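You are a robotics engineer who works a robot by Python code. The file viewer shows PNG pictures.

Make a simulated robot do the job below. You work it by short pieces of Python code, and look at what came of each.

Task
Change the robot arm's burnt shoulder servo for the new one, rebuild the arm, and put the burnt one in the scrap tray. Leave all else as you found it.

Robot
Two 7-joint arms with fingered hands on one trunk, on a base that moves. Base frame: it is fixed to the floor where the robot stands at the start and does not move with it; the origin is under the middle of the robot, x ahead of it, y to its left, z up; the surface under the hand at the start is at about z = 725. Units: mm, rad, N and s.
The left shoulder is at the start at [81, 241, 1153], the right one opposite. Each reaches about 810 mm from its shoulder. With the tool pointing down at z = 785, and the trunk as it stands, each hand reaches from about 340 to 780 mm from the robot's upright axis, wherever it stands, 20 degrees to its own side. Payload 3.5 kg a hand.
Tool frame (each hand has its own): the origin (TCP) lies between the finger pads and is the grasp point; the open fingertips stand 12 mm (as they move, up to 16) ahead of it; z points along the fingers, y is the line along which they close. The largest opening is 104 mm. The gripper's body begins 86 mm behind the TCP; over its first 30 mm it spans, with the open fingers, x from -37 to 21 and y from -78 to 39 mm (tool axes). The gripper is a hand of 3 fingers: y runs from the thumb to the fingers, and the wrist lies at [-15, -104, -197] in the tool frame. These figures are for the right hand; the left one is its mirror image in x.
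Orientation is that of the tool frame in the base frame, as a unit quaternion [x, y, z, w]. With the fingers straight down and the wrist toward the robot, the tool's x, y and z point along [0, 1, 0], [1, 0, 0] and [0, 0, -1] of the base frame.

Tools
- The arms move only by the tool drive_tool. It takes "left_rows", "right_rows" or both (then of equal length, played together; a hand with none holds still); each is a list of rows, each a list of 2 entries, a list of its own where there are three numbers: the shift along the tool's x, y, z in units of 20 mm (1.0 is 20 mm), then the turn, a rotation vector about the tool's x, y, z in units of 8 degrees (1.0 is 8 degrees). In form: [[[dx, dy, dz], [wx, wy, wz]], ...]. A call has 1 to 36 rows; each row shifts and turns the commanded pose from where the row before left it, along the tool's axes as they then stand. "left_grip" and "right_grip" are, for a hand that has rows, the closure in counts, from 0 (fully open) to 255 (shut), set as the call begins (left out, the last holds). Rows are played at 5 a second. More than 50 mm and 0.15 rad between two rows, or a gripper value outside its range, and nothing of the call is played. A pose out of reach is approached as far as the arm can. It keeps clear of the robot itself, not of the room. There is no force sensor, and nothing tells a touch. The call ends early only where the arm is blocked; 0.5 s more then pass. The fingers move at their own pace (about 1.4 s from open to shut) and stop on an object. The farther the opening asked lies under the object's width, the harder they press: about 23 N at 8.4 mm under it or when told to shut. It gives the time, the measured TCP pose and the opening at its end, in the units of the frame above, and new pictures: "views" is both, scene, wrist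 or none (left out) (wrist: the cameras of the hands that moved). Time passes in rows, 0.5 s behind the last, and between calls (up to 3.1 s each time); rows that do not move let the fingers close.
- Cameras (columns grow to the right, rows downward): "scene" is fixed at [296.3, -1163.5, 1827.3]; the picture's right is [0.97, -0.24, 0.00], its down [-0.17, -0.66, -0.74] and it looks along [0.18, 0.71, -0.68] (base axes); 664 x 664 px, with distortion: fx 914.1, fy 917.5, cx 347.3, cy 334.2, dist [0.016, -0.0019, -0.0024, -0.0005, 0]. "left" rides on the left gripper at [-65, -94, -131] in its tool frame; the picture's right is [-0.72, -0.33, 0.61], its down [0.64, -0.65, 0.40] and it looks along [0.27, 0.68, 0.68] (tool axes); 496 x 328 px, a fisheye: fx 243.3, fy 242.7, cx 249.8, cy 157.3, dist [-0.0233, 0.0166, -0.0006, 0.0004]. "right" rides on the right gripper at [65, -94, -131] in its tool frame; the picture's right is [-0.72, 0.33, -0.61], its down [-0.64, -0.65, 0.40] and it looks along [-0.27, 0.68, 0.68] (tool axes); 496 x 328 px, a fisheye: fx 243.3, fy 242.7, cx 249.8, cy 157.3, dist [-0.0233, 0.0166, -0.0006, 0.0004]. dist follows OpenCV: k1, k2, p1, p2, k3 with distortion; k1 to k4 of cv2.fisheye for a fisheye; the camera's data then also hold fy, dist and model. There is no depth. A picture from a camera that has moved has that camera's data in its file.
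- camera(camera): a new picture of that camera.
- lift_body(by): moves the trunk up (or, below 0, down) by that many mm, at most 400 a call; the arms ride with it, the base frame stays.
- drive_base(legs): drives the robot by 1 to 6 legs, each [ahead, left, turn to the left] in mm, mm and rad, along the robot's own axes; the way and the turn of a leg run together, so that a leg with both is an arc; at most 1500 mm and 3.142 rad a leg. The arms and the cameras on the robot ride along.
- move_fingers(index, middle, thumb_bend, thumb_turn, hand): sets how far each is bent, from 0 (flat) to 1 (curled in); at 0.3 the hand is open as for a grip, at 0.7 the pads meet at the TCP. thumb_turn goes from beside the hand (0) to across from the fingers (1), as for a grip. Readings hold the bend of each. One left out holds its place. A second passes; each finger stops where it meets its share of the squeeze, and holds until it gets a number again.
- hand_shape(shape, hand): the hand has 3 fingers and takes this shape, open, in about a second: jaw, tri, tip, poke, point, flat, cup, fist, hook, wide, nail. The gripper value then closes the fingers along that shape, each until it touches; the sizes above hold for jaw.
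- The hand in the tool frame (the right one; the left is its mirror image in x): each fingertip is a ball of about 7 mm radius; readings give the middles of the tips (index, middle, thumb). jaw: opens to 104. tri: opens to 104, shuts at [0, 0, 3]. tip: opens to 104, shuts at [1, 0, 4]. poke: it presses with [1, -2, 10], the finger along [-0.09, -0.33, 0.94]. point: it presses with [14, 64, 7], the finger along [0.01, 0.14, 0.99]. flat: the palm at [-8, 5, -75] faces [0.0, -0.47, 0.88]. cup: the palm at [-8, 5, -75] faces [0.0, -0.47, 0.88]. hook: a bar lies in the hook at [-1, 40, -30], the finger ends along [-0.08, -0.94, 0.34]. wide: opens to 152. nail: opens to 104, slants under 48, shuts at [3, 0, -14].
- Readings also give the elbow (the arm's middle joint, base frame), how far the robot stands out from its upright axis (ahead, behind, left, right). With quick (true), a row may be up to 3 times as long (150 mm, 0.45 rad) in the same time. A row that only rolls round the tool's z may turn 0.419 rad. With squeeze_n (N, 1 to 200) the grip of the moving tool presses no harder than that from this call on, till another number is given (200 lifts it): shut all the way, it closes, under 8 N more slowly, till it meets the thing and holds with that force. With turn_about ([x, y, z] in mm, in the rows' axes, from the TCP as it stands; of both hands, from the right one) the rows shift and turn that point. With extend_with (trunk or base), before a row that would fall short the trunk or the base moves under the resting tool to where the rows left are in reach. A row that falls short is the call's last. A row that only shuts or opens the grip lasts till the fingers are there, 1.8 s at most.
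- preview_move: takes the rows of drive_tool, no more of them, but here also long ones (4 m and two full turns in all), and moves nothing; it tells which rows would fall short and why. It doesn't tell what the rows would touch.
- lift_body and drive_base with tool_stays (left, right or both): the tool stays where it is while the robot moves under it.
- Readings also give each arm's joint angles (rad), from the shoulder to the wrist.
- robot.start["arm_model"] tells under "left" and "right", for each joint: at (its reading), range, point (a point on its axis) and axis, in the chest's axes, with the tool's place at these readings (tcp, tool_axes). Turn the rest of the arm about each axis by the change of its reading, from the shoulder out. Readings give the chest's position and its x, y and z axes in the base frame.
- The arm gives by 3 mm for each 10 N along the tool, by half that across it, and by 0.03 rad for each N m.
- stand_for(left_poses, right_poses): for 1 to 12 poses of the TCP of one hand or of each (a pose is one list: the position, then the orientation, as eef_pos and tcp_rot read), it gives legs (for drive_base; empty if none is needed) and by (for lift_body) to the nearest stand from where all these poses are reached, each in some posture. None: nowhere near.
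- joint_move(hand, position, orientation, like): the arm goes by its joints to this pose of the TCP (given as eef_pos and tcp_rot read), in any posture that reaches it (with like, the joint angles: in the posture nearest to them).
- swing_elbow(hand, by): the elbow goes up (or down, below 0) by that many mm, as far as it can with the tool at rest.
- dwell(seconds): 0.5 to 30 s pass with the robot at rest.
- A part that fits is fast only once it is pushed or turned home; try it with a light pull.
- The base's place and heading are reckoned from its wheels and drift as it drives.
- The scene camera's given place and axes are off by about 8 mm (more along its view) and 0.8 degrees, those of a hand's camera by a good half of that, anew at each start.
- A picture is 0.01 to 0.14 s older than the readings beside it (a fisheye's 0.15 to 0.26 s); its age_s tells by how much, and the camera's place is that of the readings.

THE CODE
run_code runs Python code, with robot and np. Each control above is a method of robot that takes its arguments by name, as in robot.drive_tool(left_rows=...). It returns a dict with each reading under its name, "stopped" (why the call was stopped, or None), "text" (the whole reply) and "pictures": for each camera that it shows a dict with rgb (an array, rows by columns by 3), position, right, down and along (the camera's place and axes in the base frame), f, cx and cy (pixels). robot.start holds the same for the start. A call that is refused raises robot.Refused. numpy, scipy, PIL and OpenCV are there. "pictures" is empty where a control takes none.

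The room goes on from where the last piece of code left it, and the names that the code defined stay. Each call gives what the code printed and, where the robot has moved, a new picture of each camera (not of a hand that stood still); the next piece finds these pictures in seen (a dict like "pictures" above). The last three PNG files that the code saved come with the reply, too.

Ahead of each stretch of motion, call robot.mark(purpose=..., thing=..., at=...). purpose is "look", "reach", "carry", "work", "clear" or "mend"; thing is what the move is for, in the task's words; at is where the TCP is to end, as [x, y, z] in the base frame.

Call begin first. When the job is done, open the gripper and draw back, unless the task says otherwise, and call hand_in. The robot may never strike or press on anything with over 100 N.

Request:
begin()

```text
The code runs in /workdir/runs/start0.
t: 0.0
left_eef_pos: [517.6, 231.3, 1297.4]
left_tcp_rot: [0.707, 0.707, 0.0, 0.0]
left_gripper_width: 103.4
left_shape: jaw
left_bend: [0.3, 0.3, 0.3, 0.97]
left_fingertips: [[-6.3, 58.1, 2.4], [11.0, 59.2, 3.0], [0.1, -59.0, 1.7]]
left_joint angles: [2.18, 0.602, -0.972, 1.422, 1.307, -2.011, 0.71]
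left_elbow: [310.4, 395.5, 1278.3]
right_eef_pos: [536.3, -184.9, 1265.7]
right_tcp_rot: [0.707, 0.707, 0.0, -0.001]
right_gripper_width: 103.7
right_shape: jaw
right_bend: [0.3, 0.3, 0.3, 0.97]
right_fingertips: [[6.4, 58.2, 3.3], [-11.1, 58.4, 3.5], [0.2, -59.2, 2.0]]
right_joint angles: [2.061, 0.496, -0.915, 1.466, 1.199, -2.011, 0.792]
right_elbow: [334.1, -360.0, 1256.8]
trunk travel left (down, up): [-250.0, 504.0]
robot x, y, heading: [0.4, 0.2, -0.002]
stands out: [612.0, 240.0, 469.0, 442.0]
chest position: [60.8, 0.9, 1156.2]
chest axes: [[0.9853, 0.0, -0.1709], [0.0, 1.0, 0.0], [0.1709, 0.0, 0.9853]]
at 0 s; pictures: scene, right, left
```

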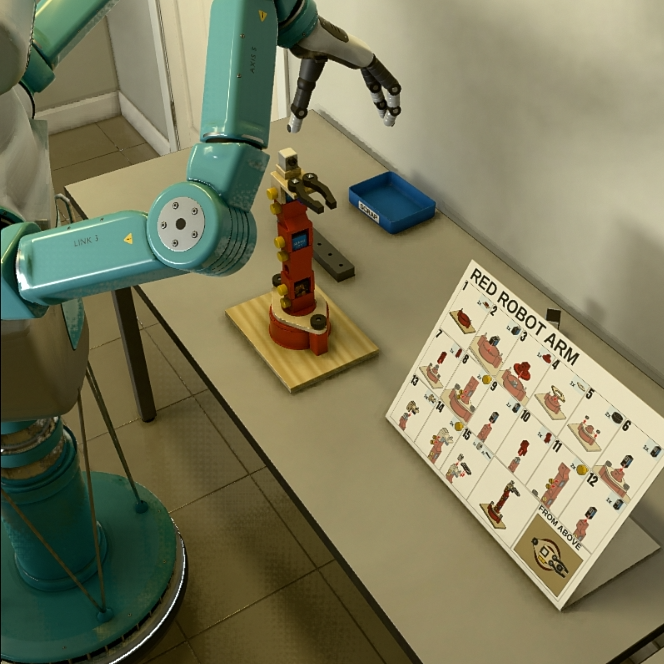

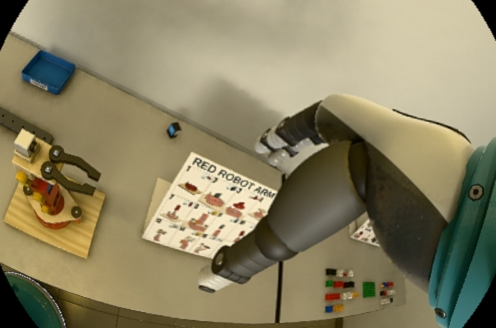

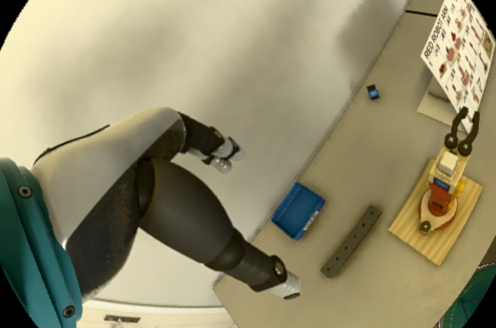

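```python
from PIL import Image
import cv2, json
print(robot.start.keys())
P=robot.start['pictures']
for k,v in P.items():
    print(k,{a:b for a,b in v.items() if a!='rgb'}, v['rgb'].shape)
def crop(img,box,s,name):
    im=Image.fromarray(np.asarray(img).astype(np.uint8)).crop(box)
    im=im.resize((int(im.width*s),int(im.height*s)),Image.LANCZOS); im.save(name)
crop(P['scene']['rgb'],(380,250,664,620),3.5,'a.png')
crop(P['scene']['rgb'],(210,130,450,400),4.5,'b.png')
print(robot.start['arm_model'])
print(robot.start['text'])
```

```text
dict_keys(['stopped', 'text', 't', 'left_eef_pos', 'left_tcp_rot', 'left_gripper_width', 'left_shape', 'left_bend', 'left_fingertips', 'left_joint angles', 'left_elbow', 'right_eef_pos', 'right_tcp_rot', 'right_gripper_width', 'right_shape', 'right_bend', 'right_fingertips', 'right_joint angles', 'right_elbow', 'trunk travel left (down, up)', 'robot x, y, heading', 'stands out', 'chest position', 'chest axes', 'pictures', 'arm_model'])
scene {'position': array([  296.3, -1163.5,  1827.3]), 'right': array([ 0.9696, -0.2447,  0.    ]), 'down': array([-0.1654, -0.6555, -0.7368]), 'along': array([ 0.1803,  0.7144, -0.6761]), 'f': 914.1, 'cx': 347.3, 'cy': 334.2, 'fy': 917.5, 'dist': array([ 0.016 , -0.0019, -0.0024, -0.0005,  0.    ]), 'model': 'radial', 'age_s': 0.063} (664, 664, 3)
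right {'position': array([ 442.7, -120.4, 1396.4]), 'right': array([ 0.3252, -0.7188,  0.6144]), 'down': array([-0.6523, -0.6409, -0.4045]), 'along': array([ 0.6845, -0.2693, -0.6773]), 'f': 243.3, 'cx': 249.8, 'cy': 157.3, 'fy': 242.7, 'dist': array([-0.0233,  0.0166, -0.0006,  0.0004]), 'model': 'fisheye', 'age_s': 0.2} (328, 496, 3)
left {'position': array([ 424.5,  166.2, 1428.8]), 'right': array([-0.3248, -0.7194, -0.614 ]), 'down': array([-0.6529,  0.6402, -0.4048]), 'along': array([ 0.6843,  0.2695, -0.6776]), 'f': 243.3, 'cx': 249.8, 'cy': 157.3, 'fy': 242.7, 'dist': array([-0.0233,  0.0166, -0.0006,  0.0004]), 'model': 'fisheye', 'age_s': 0.228} (328, 496, 3)
{'left': {'at': [2.18061, 0.60161, -0.97197, 1.42227, 1.30778, -2.0101, 0.71], 'range': [[-1.15192, 2.96706], [-0.40143, 2.56563], [-2.56563, 2.56563], [0.03491, 2.51327], [-2.86234, 2.86234], [-2.00713, 2.00713], [-3.00197, 3.00197]], 'point': [[20.0, 173.5, 0.0], [20.0, 240.5, 0.0], [81.2, 291.7, 42.7], [225.6, 391.6, 163.4], [258.8, 358.1, 244.2], [289.0, 246.4, 394.1], [329.1, 246.4, 356.4]], 'axis': [[0.0, -1.0, 0.0], [-0.5727, 0.0, 0.8198], [-0.6759, -0.5659, -0.4721], [0.7345, -0.4647, -0.4945], [-0.1598, 0.5897, -0.7916], [-0.4459, -0.7586, -0.4751], [-0.7291, -0.0001, 0.6844]], 'slides': [False, False, False, False, False, False, False], 'tcp': [425.6, 231.3, 217.5], 'tool_axes': [[-0.0003, 1.0, -0.0002], [0.9854, 0.0003, 0.1704], [0.1704, -0.0001, -0.9854]]}, 'right': {'at': [2.06088, 0.49498, -0.91455, 1.46677, 1.19887, -2.00992, 0.79186], 'range': [[-1.15192, 2.96706], [-0.40143, 2.56563], [-2.56563, 2.56563], [0.03491, 2.51327], [-2.86234, 2.86234], [-2.00713, 2.00713], [-3.00197, 3.00197]], 'point': [[20.0, -173.5, 0.0], [20.0, -240.5, 0.0], [90.3, -283.5, 37.5], [255.5, -363.7, 145.5], [288.7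, -322.0, 222.4], [312.4, -200.1, 365.2], [352.5, -200.1, 327.6]], 'axis': [[0.0, -1.0, 0.0], [0.4706, 0.0, -0.8823], [0.7765, -0.475, 0.4142], [-0.6286, -0.5369, 0.5627], [0.1253, 0.6441, 0.7546], [0.4866, -0.7027, 0.519], [0.7292, -0.0004, -0.6843]], 'slides': [False, False, False, False, False, False, False], 'tcp': [449.0, -185.0, 188.7], 'tool_axes': [[0.0005, 1.0, -0.0001], [0.9853, -0.0004, 0.1706], [0.1706, -0.0002, -0.9853]]}}
t: 0.0
left_eef_pos: [517.6, 231.3, 1297.4]
left_tcp_rot: [0.707, 0.707, 0.0, 0.0]
left_gripper_width: 103.4
left_shape: jaw
left_bend: [0.3, 0.3, 0.3, 0.97]
left_fingertips: [[-6.3, 58.1, 2.4], [11.0, 59.2, 3.0], [0.1, -59.0, 1.7]]
left_joint angles: [2.18, 0.602, -0.972, 1.422, 1.307, -2.011, 0.71]
left_elbow: [310.4, 395.5, 1278.3]
right_eef_pos: [536.3, -184.9, 1265.7]
right_tcp_rot: [0.707, 0.707, 0.0, -0.001]
right_gripper_width: 103.7
right_shape: jaw
right_bend: [0.3, 0.3, 0.3, 0.97]
right_fingertips: [[6.4, 58.2, 3.3], [-11.1, 58.4, 3.5], [0.2, -59.2, 2.0]]
right_joint angles: [2.061, 0.496, -0.915, 1.466, 1.199, -2.011, 0.792]
right_elbow: [334.1, -360.0, 1256.8]
trunk travel left (down, up): [-250.0, 504.0]
robot x, y, heading: [0.4, 0.2, -0.002]
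stands out: [612.0, 240.0, 469.0, 442.0]
chest position: [60.8, 0.9, 1156.2]
chest axes: [[0.9853, 0.0, -0.1709], [0.0, 1.0, 0.0], [0.1709, 0.0, 0.9853]]
at 0 s; pictures: a.png, b.png
```

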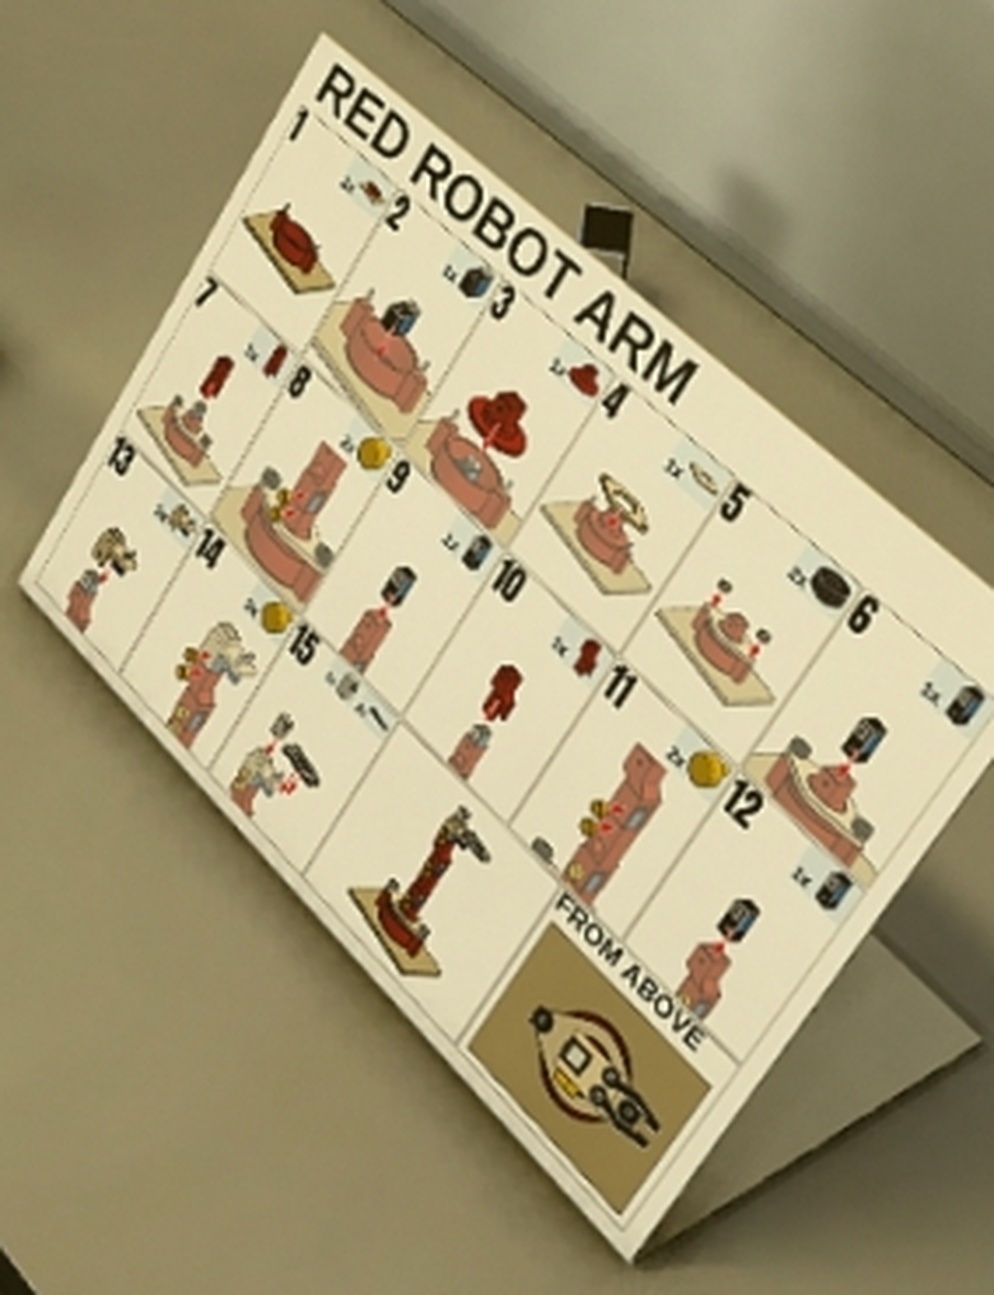

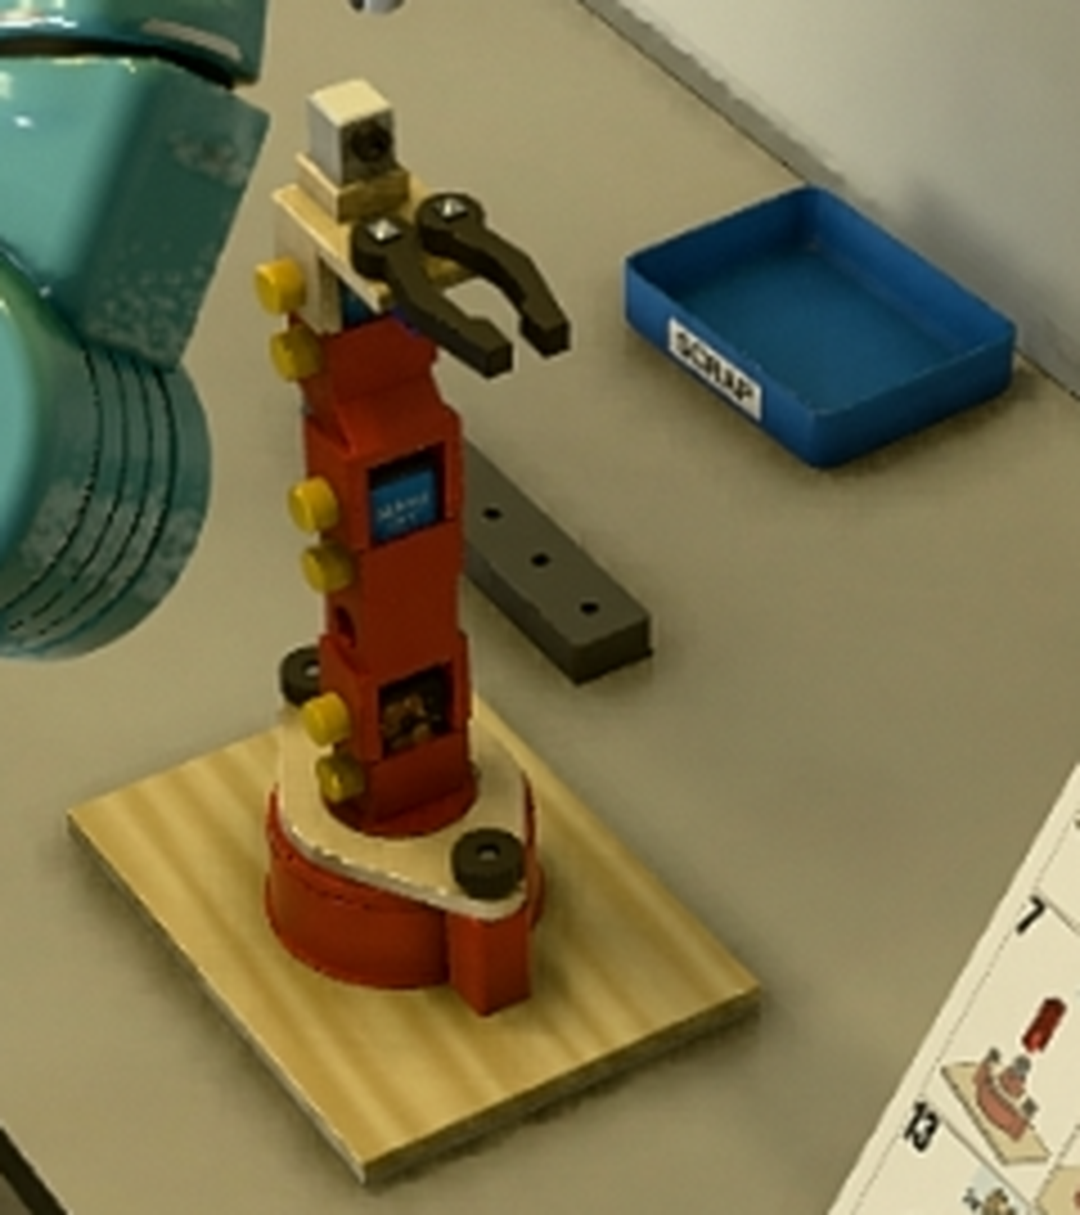

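```python
from scipy.spatial.transform import Rotation as R
def avg(cam,n=8):
    ims=[];p=None
    for i in range(n):
        r=robot.camera(camera=cam); p=r['pictures'][cam]; ims.append(p['rgb'].astype(np.float32))
    p=dict(p); p['rgb']=np.clip(np.mean(ims,0)+.5,0,255).astype(np.uint8); return p
def ray(c,u,v):
    K=np.array([[c['f'],0,c['cx']],[0,c['fy'],c['cy']],[0,0,1.]])
    pt=np.array([[[u,v]]],float)
    if c['model']=='fisheye':
        x=(u-c['cx'])/c['f'];y=(v-c['cy'])/c['fy'];td=np.hypot(x,y);t=td;k=c['dist']
        for _ in range(20):
            t=td/(1+k[0]*t**2+k[1]*t**4+k[2]*t**6+k[3]*t**8)
        d=np.array([np.sin(t)*x/max(td,1e-9),np.sin(t)*y/max(td,1e-9),np.cos(t)])
    else:
        q=cv2.undistortPoints(pt,K,np.array(c['dist']))[0,0]; d=np.array([q[0],q[1],1.])
    d=d[0]*np.array(c['right'])+d[1]*np.array(c['down'])+d[2]*np.array(c['along'])
    return np.array(c['position'],float),d/np.linalg.norm(d)
def proj(c,X):
    X=np.atleast_2d(X).astype(float)-c['position']
    x=X@c['right'];y=X@c['down'];z=X@c['along'];k=c['dist']
    if c['model']=='fisheye':
        r=np.hypot(x,y);t=np.arctan2(r,z);td=t*(1+k[0]*t**2+k[1]*t**4+k[2]*t**6+k[3]*t**8)
        return np.c_[c['cx']+c['f']*td*x/np.maximum(r,1e-9),c['cy']+c['fy']*td*y/np.maximum(r,1e-9)]
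    a=x/z;b=y/z;r2=a*a+b*b;g=1+k[0]*r2+k[1]*r2**2+k[4]*r2**3
    return np.c_[c['cx']+c['f']*(a*g+2*k[2]*a*b+k[3]*(r2+2*a*a)),c['cy']+c['fy']*(b*g+k[2]*(r2+2*b*b)+2*k[3]*a*b)]
def onz(c,u,v,z):
    o,d=ray(c,u,v); return o+d*(z-o[2])/d[2]
def tri(*obs):
    A=np.zeros((3,3));b=np.zeros(3);rs=[]
    for c,u,v in obs:
        o,d=ray(c,u,v);M=np.eye(3)-np.outer(d,d);A+=M;b+=M@o;rs.append((o,M))
    X=np.linalg.solve(A,b); return X.round(1),[round(float(np.linalg.norm(M@(X-o))),1) for o,M in rs]
from PIL import ImageDraw
def zoom(c,box,s,name,pts=None,grid=10,gamma=1.0):
    img=c['rgb'] if isinstance(c,dict) else c
    if gamma!=1: img=(255*(img/255.)**gamma).astype(np.uint8)
    im=Image.fromarray(img).crop(box); im=im.resize((int(im.width*s),int(im.height*s)),Image.BICUBIC)
    d=ImageDraw.Draw(im)
    if grid:
        for u in range((box[0]//grid+1)*grid,box[2],grid):
            x=(u+.5-box[0])*s; d.line([x,0,x,8],fill=(255,255,255)); d.text((x+2,8),str(u),fill=(255,255,255))
        for v in range((box[1]//grid+1)*grid,box[3],grid):
            y=(v+.5-box[1])*s; d.line([0,y,8,y],fill=(255,255,255)); d.text((10,y-5),str(v),fill=(255,255,255))
    if pts is not None:
        for u,v in pts:
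            x=(u+.5-box[0])*s;y=(v+.5-box[1])*s; d.ellipse([x-2,y-2,x+2,y+2],outline=(0,255,0))
    im.save(name)
S0=avg('scene',12);L0=avg('left',12);R0=avg('right',12)
zoom(S0,(250,220,350,370),8,'a.png',gamma=0.7)
zoom(R0,(0,100,130,270),7,'b.png',gamma=0.8)
zoom(L0,(310,70,496,290),5.5,'c.png',gamma=0.8)
```

```text
at 0 s; pictures: a.png, b.png, c.png
```

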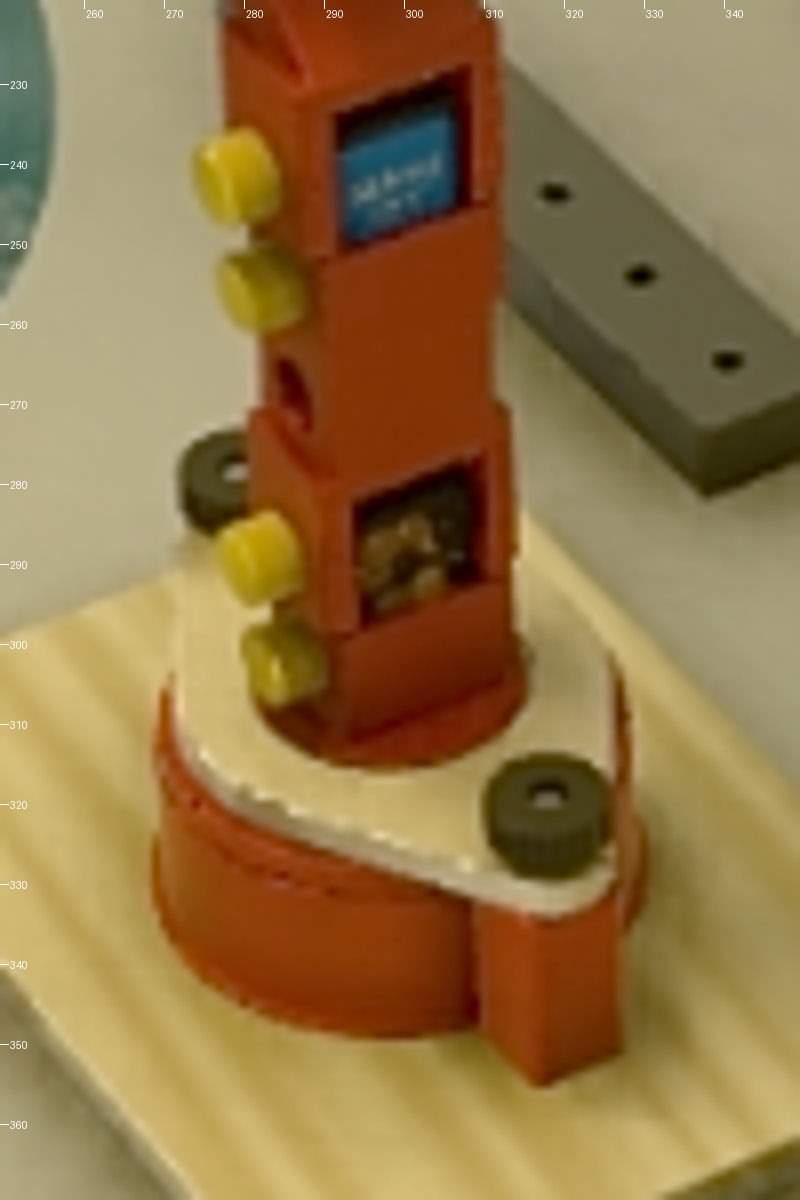

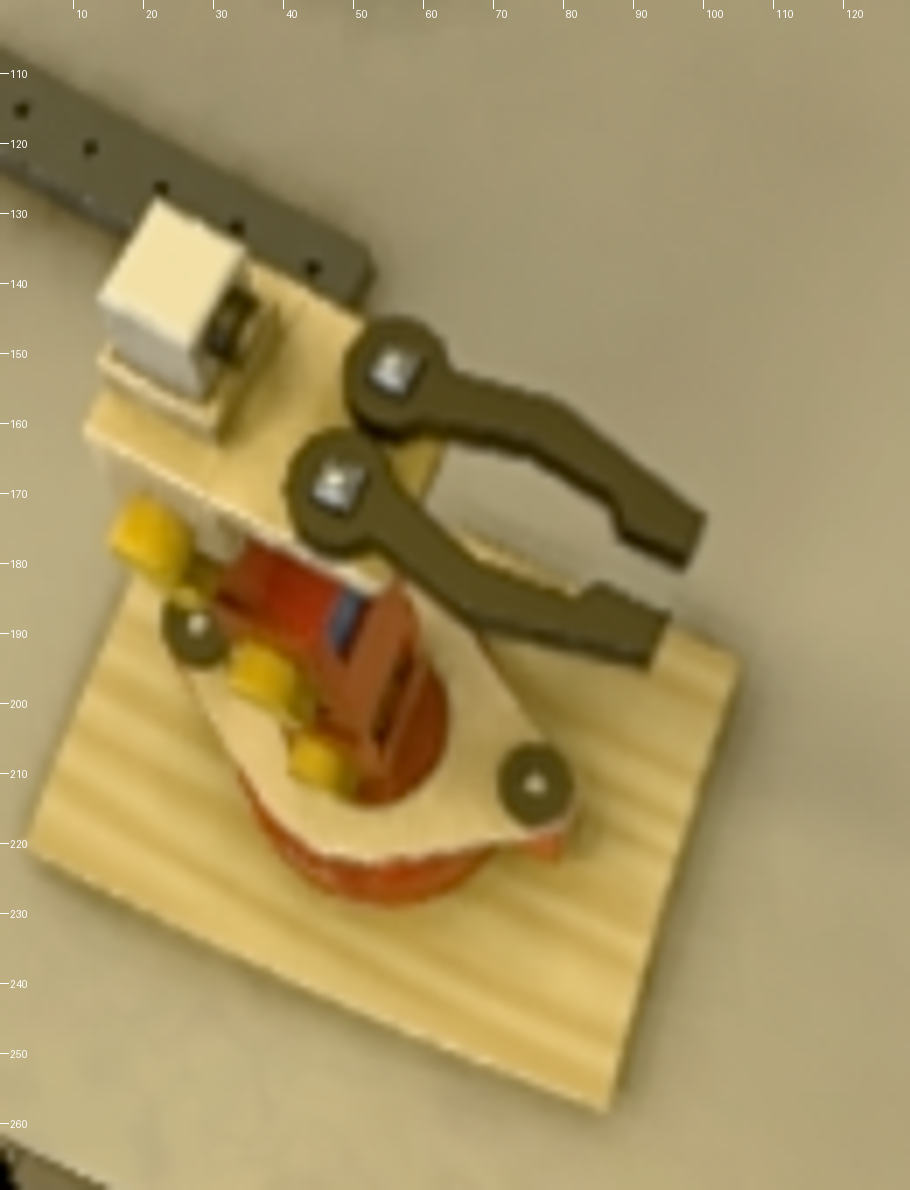

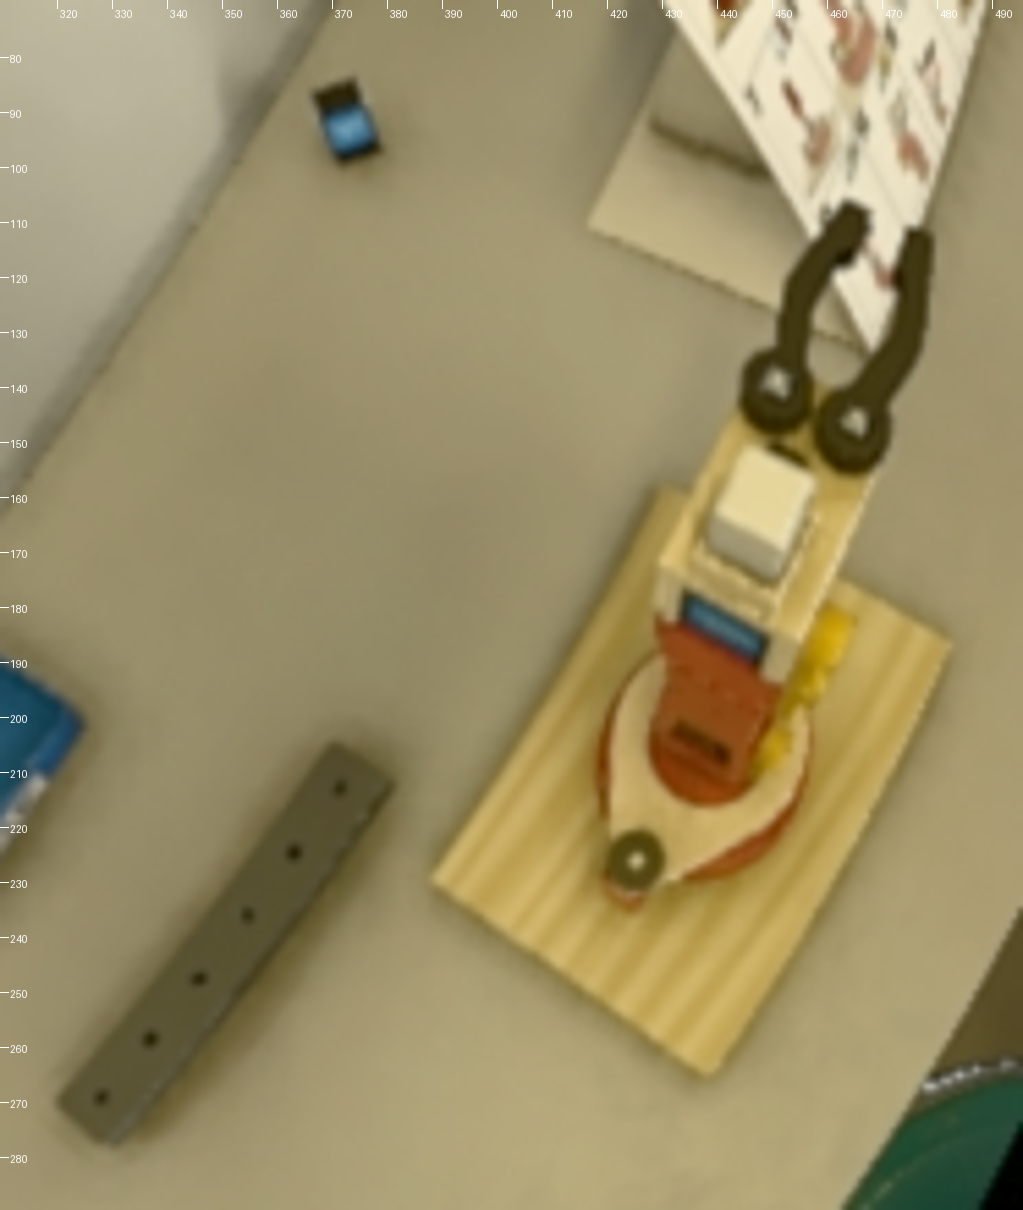

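```python
# rectify sheet
src=np.float32([[472.5,259.5],[676,430],[561,610],[385.5,416]])
# better: find from 3 visible corners + geometry
W,H=1500,1300
M=cv2.getPerspectiveTransform(src,np.float32([[0,0],[W,0],[W,H],[0,H]]))
Image.fromarray(cv2.warpPerspective(S0['rgb'],M,(W,H),flags=cv2.INTER_LANCZOS4)).save('a.png')
zoom(S0,(255,135,365,275),8,'b.png',gamma=0.7)
zoom(S0,(215,260,395,400),6,'c.png',gamma=0.8)
```

```text
at 0 s; pictures: a.png, b.png, c.png
```

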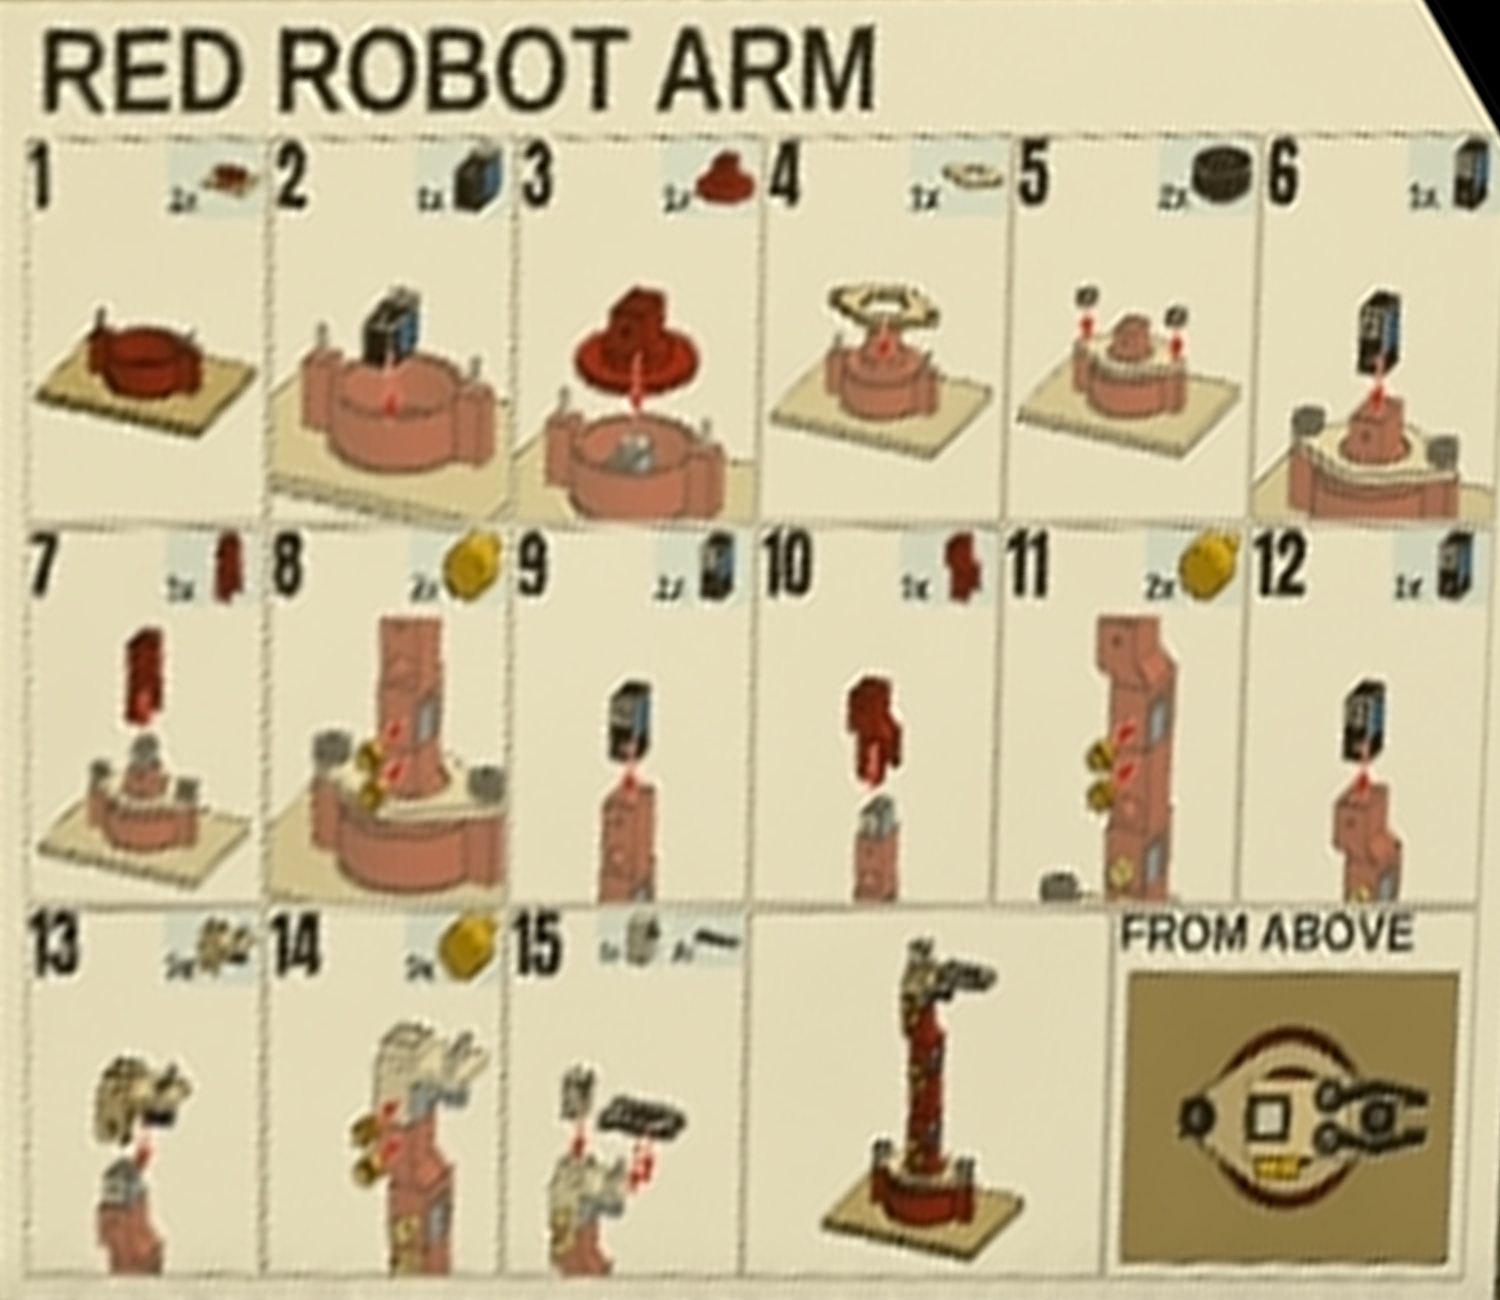

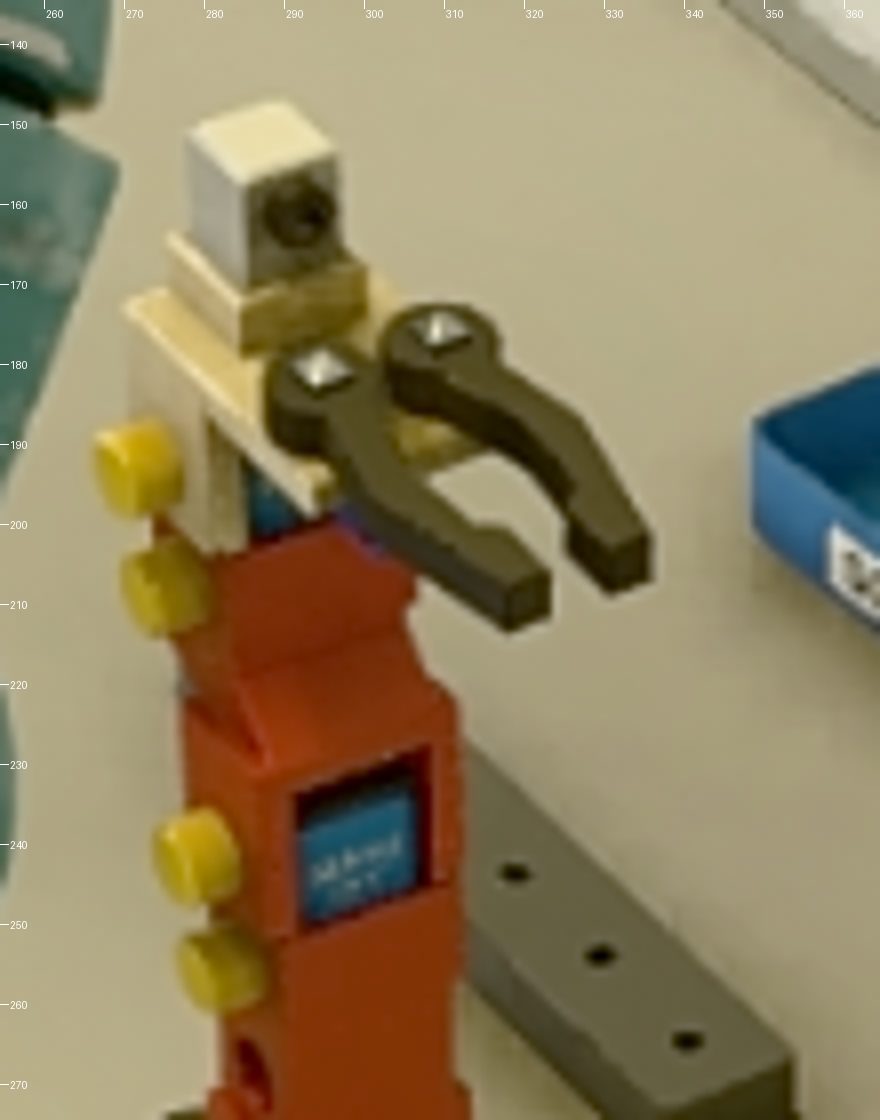

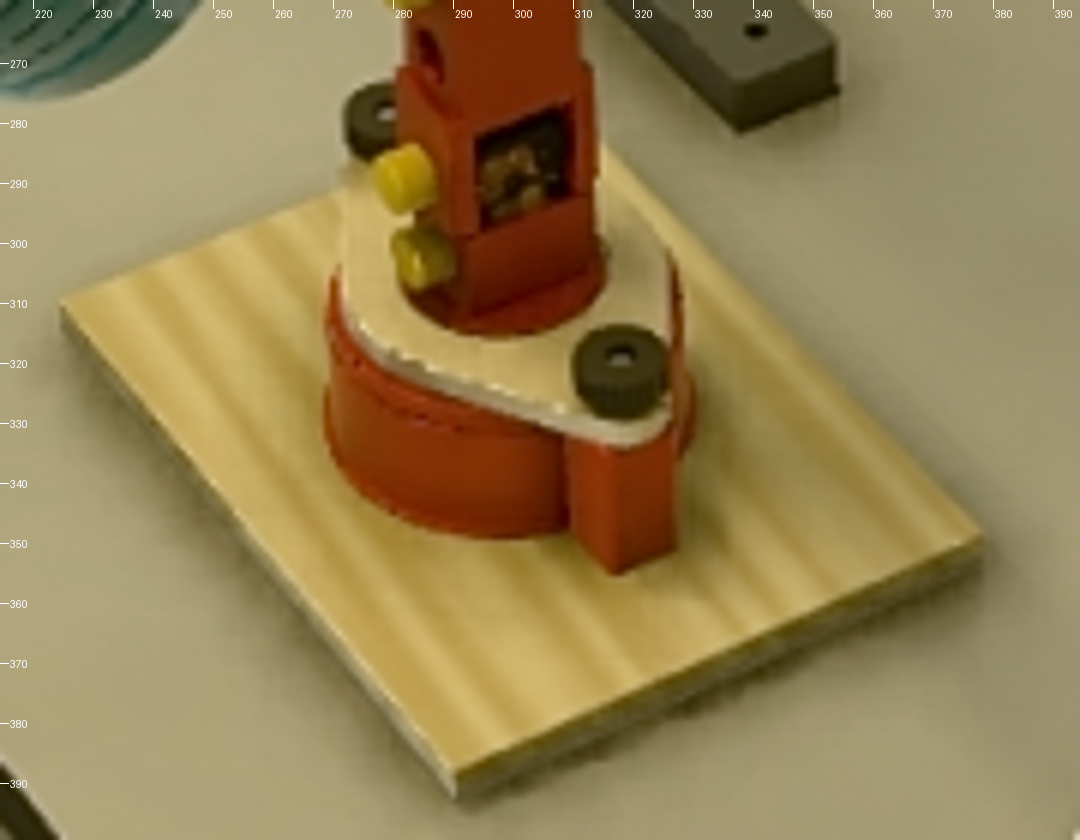

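```python
F={'A':[(S0,224.5,310),(R0,3.3,220.3),(L0,438.5,265)],
'B':[(S0,290.5,387.5),(R0,86.5,258),(L0,482.5,186.8)],
'C':[(S0,378.5,348.5),(R0,105.5,194),(L0,430.5,158)],
'nutR':[(S0,318,318.7),(R0,75.8,211.5)],
'nutL':[(S0,279,278.3),(R0,27.7,188.8),(L0,425.2,226)],
'g1':[(S0,294.5,180.5),(R0,48,168.7),(L0,464.8,146)],
'g2':[(S0,309.7,175.5),(R0,56,152.3),(L0,450.8,139)],
'camtop':[(S0,287.3,152.3),(R0,24,138.7),(L0,448.5,160)],
'h1':[(S0,340.3,264.5),(R0,44,138),(L0,371.3,213)],
'h2':[(S0,329.5,253.8),(R0,33.3,132),(L0,363,224.5)],
'h3':[(S0,319,243.5),(R0,22.5,126.3),(L0,354.7,236)],
'h4':[(R0,12.3,120.6),(L0,345.8,247.5)],
'h5':[(R0,2.6,115.2),(L0,337,258.5)],
'p6':[(S0,269.5,193.5),(R0,18.5,177.5),(L0,463.5,184.5)],
'p2':[(S0,279.5,290.5),(R0,42.7,209.5),(L0,451.5,207.5)],
}
for k,v in F.items(): print(k,tri(*v), tri(*[o for o in v if o[0] is not S0]) if len(v)==3 else '')
zoom(R0,(150,105,200,155),16,'a.png',gamma=0.7,grid=5)
zoom(S0,(530,295,580,345),16,'b.png',gamma=0.7,grid=5)
zoom(R0,(0,20,496,328),3,'c.png',gamma=0.9,grid=50)
```

```text
A (array([388.8, 115.5, 728.8]), [1.3, 1.1, 0.7]) (array([389.6, 115.2, 731.3]), [0.3, 0.3])
B (array([ 464.9, -113.2,  734. ]), [1.2, 3.0, 2.1]) (array([ 465.7, -115.4,  723.9]), [1.6, 1.6])
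C (array([636. , -55.7, 732.9]), [4.0, 3.9, 1.0]) (array([639.7, -56.6, 727.3]), [1.6, 1.6])
nutR (array([532.7, -33.6, 804.9]), [2.1, 2.1]) 
nutL (array([490.6,  93.2, 800.7]), [2.4, 1.6, 0.9]) (array([491.8,  93.1, 801.6]), [0.4, 0.4])
g1 (array([ 508.5,   -4.5, 1063.9]), [2.2, 2.4, 0.7]) (array([ 509.1,   -4.2, 1066.2]), [1.1, 1.1])
g2 (array([ 533.5,    3.7, 1064. ]), [2.2, 2.6, 0.8]) (array([ 533.7,    4. , 1067. ]), [1.3, 1.3])
camtop (array([ 507. ,   41.2, 1086.9]), [2.6, 3.2, 1.3]) (array([ 506.9,   41.5, 1091.6]), [1.2, 1.2])
h1 (array([627.6, 186.1, 736.8]), [5.0, 3.0, 2.3]) (array([628.7, 185.2, 741.9]), [0.4, 0.4])
h2 (array([615.5, 224.6, 736.2]), [5.2, 3.3, 2.3]) (array([616.8, 223.4, 741.6]), [0.5, 0.5])
h3 (array([602.7, 263.1, 735.5]), [4.7, 3.2, 2.4]) (array([603. , 261. , 743.5]), [0.3, 0.3])
h4 (array([590.6, 300.4, 742. ]), [0.3, 0.3]) 
h5 (array([577.9, 338.9, 740.9]), [0.2, 0.2]) 
p6 (array([ 473.3,   30.5, 1026.3]), [3.5, 4.9, 2.8]) (array([ 472.9,   31.2, 1036.8]), [0.9, 0.9])
p2 (array([478.4,  21.9, 833.5]), [1.9, 3.0, 1.4]) (array([478.9,  22.1, 839.2]), [1.6, 1.6])
at 0 s; pictures: a.png, b.png, c.png
```

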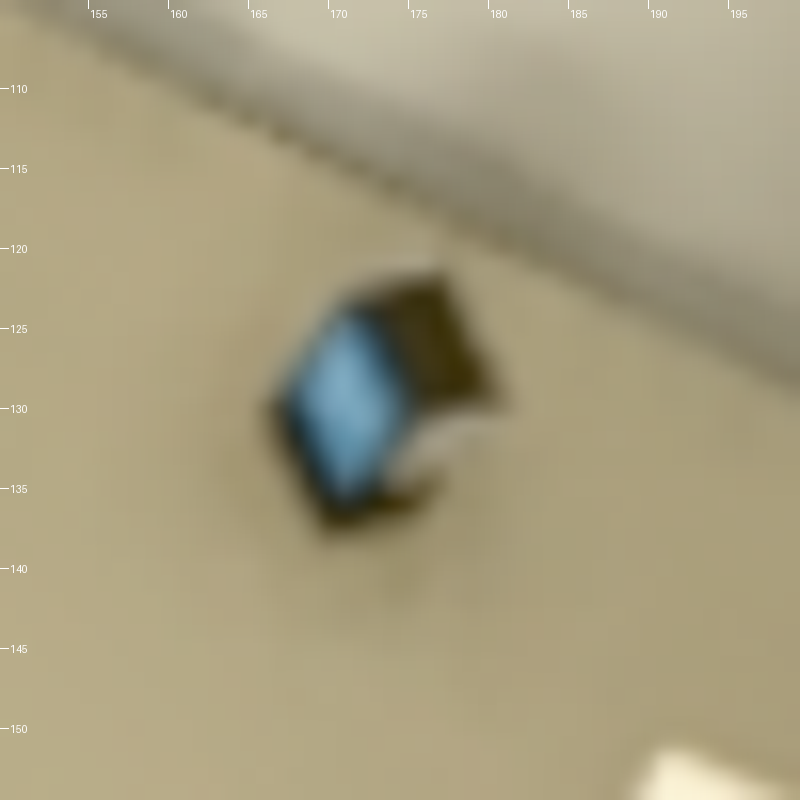

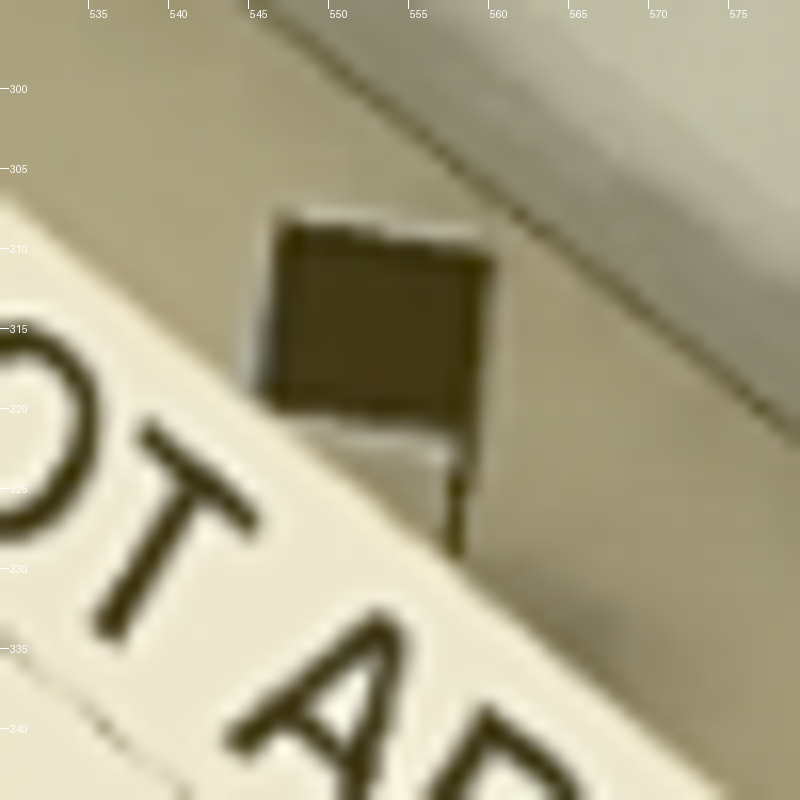

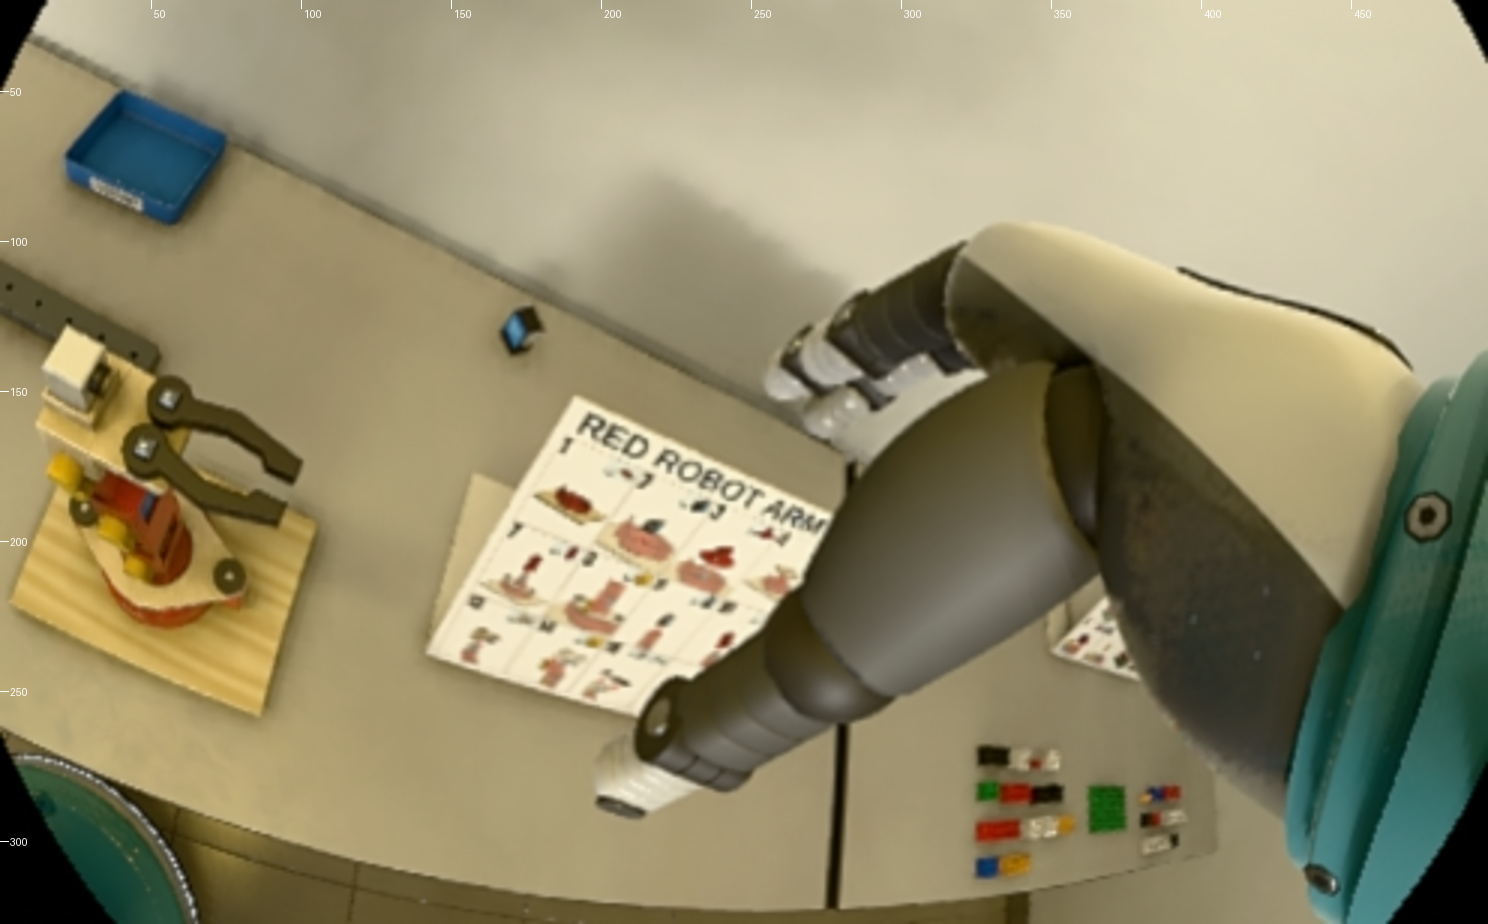

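```python
zoom(S0,(270,30,450,245),5,'a.png',gamma=0.8)
zoom(L0,(200,130,340,310),6,'b.png',gamma=0.8)
zoom(R0,(10,40,90,105),10,'c.png',gamma=0.8)
C0=np.array([511.7,29.8,0]); th=np.radians(18.4)
e1=np.array([np.cos(th),np.sin(th),0]); e2=np.array([-np.sin(th),np.cos(th),0]); e3=np.array([0,0,1.])
def rel(X): X=np.array(X)-C0; return np.round([X@e1,X@e2,X[2]],1)
print('servo top',tri((S0,552.7,315),(R0,176.3,126.3),(L0,371,87)), rel(tri((S0,552.7,315),(R0,176.3,126.3),(L0,371,87))[0]))
for n,uv in dict(edge1=(65,187),edge2=(140,287),edge3=(420,662),far1=(312,110),far2=(660,384),sheetBL=(385.5,416),sheetBR=(561,610),sheetback=(660,547)).items():
    X=onz(S0,*uv,720); print(n,X.round(),rel(X))
X=tri((S0,472.5,259.5),(R0,191,151.5))
print('sheet TL',X,rel(X[0]))
```

```text
servo top (array([943.2, -88.7, 777.6]), [7.8, 5.0, 3.0]) [ 372.  -248.6  777.6]
edge1 [114. 610. 720.] [-194.   675.9  720. ]
edge2 [243. 230. 720.] [-191.8  274.9  720. ]
edge3 [ 530. -621.  720.] [-187.9 -623.   720. ]
far1 [705. 807. 720.] [428.7 676.3 720. ]
far2 [1073. -244.  720.] [ 446.6 -436.7  720. ]
sheetBL [ 604. -200.  720.] [  15.1 -246.9  720. ]
sheetBR [ 737. -596.  720.] [  16.1 -664.9  720. ]
sheetback [ 915. -538.  720.] [ 203.5 -665.9  720. ]
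sheet TL (array([ 746.5, -158.8,  987.4]), [4.7, 4.7]) [ 163.3 -253.1  987.4]
at 0 s; pictures: a.png, b.png, c.png
```

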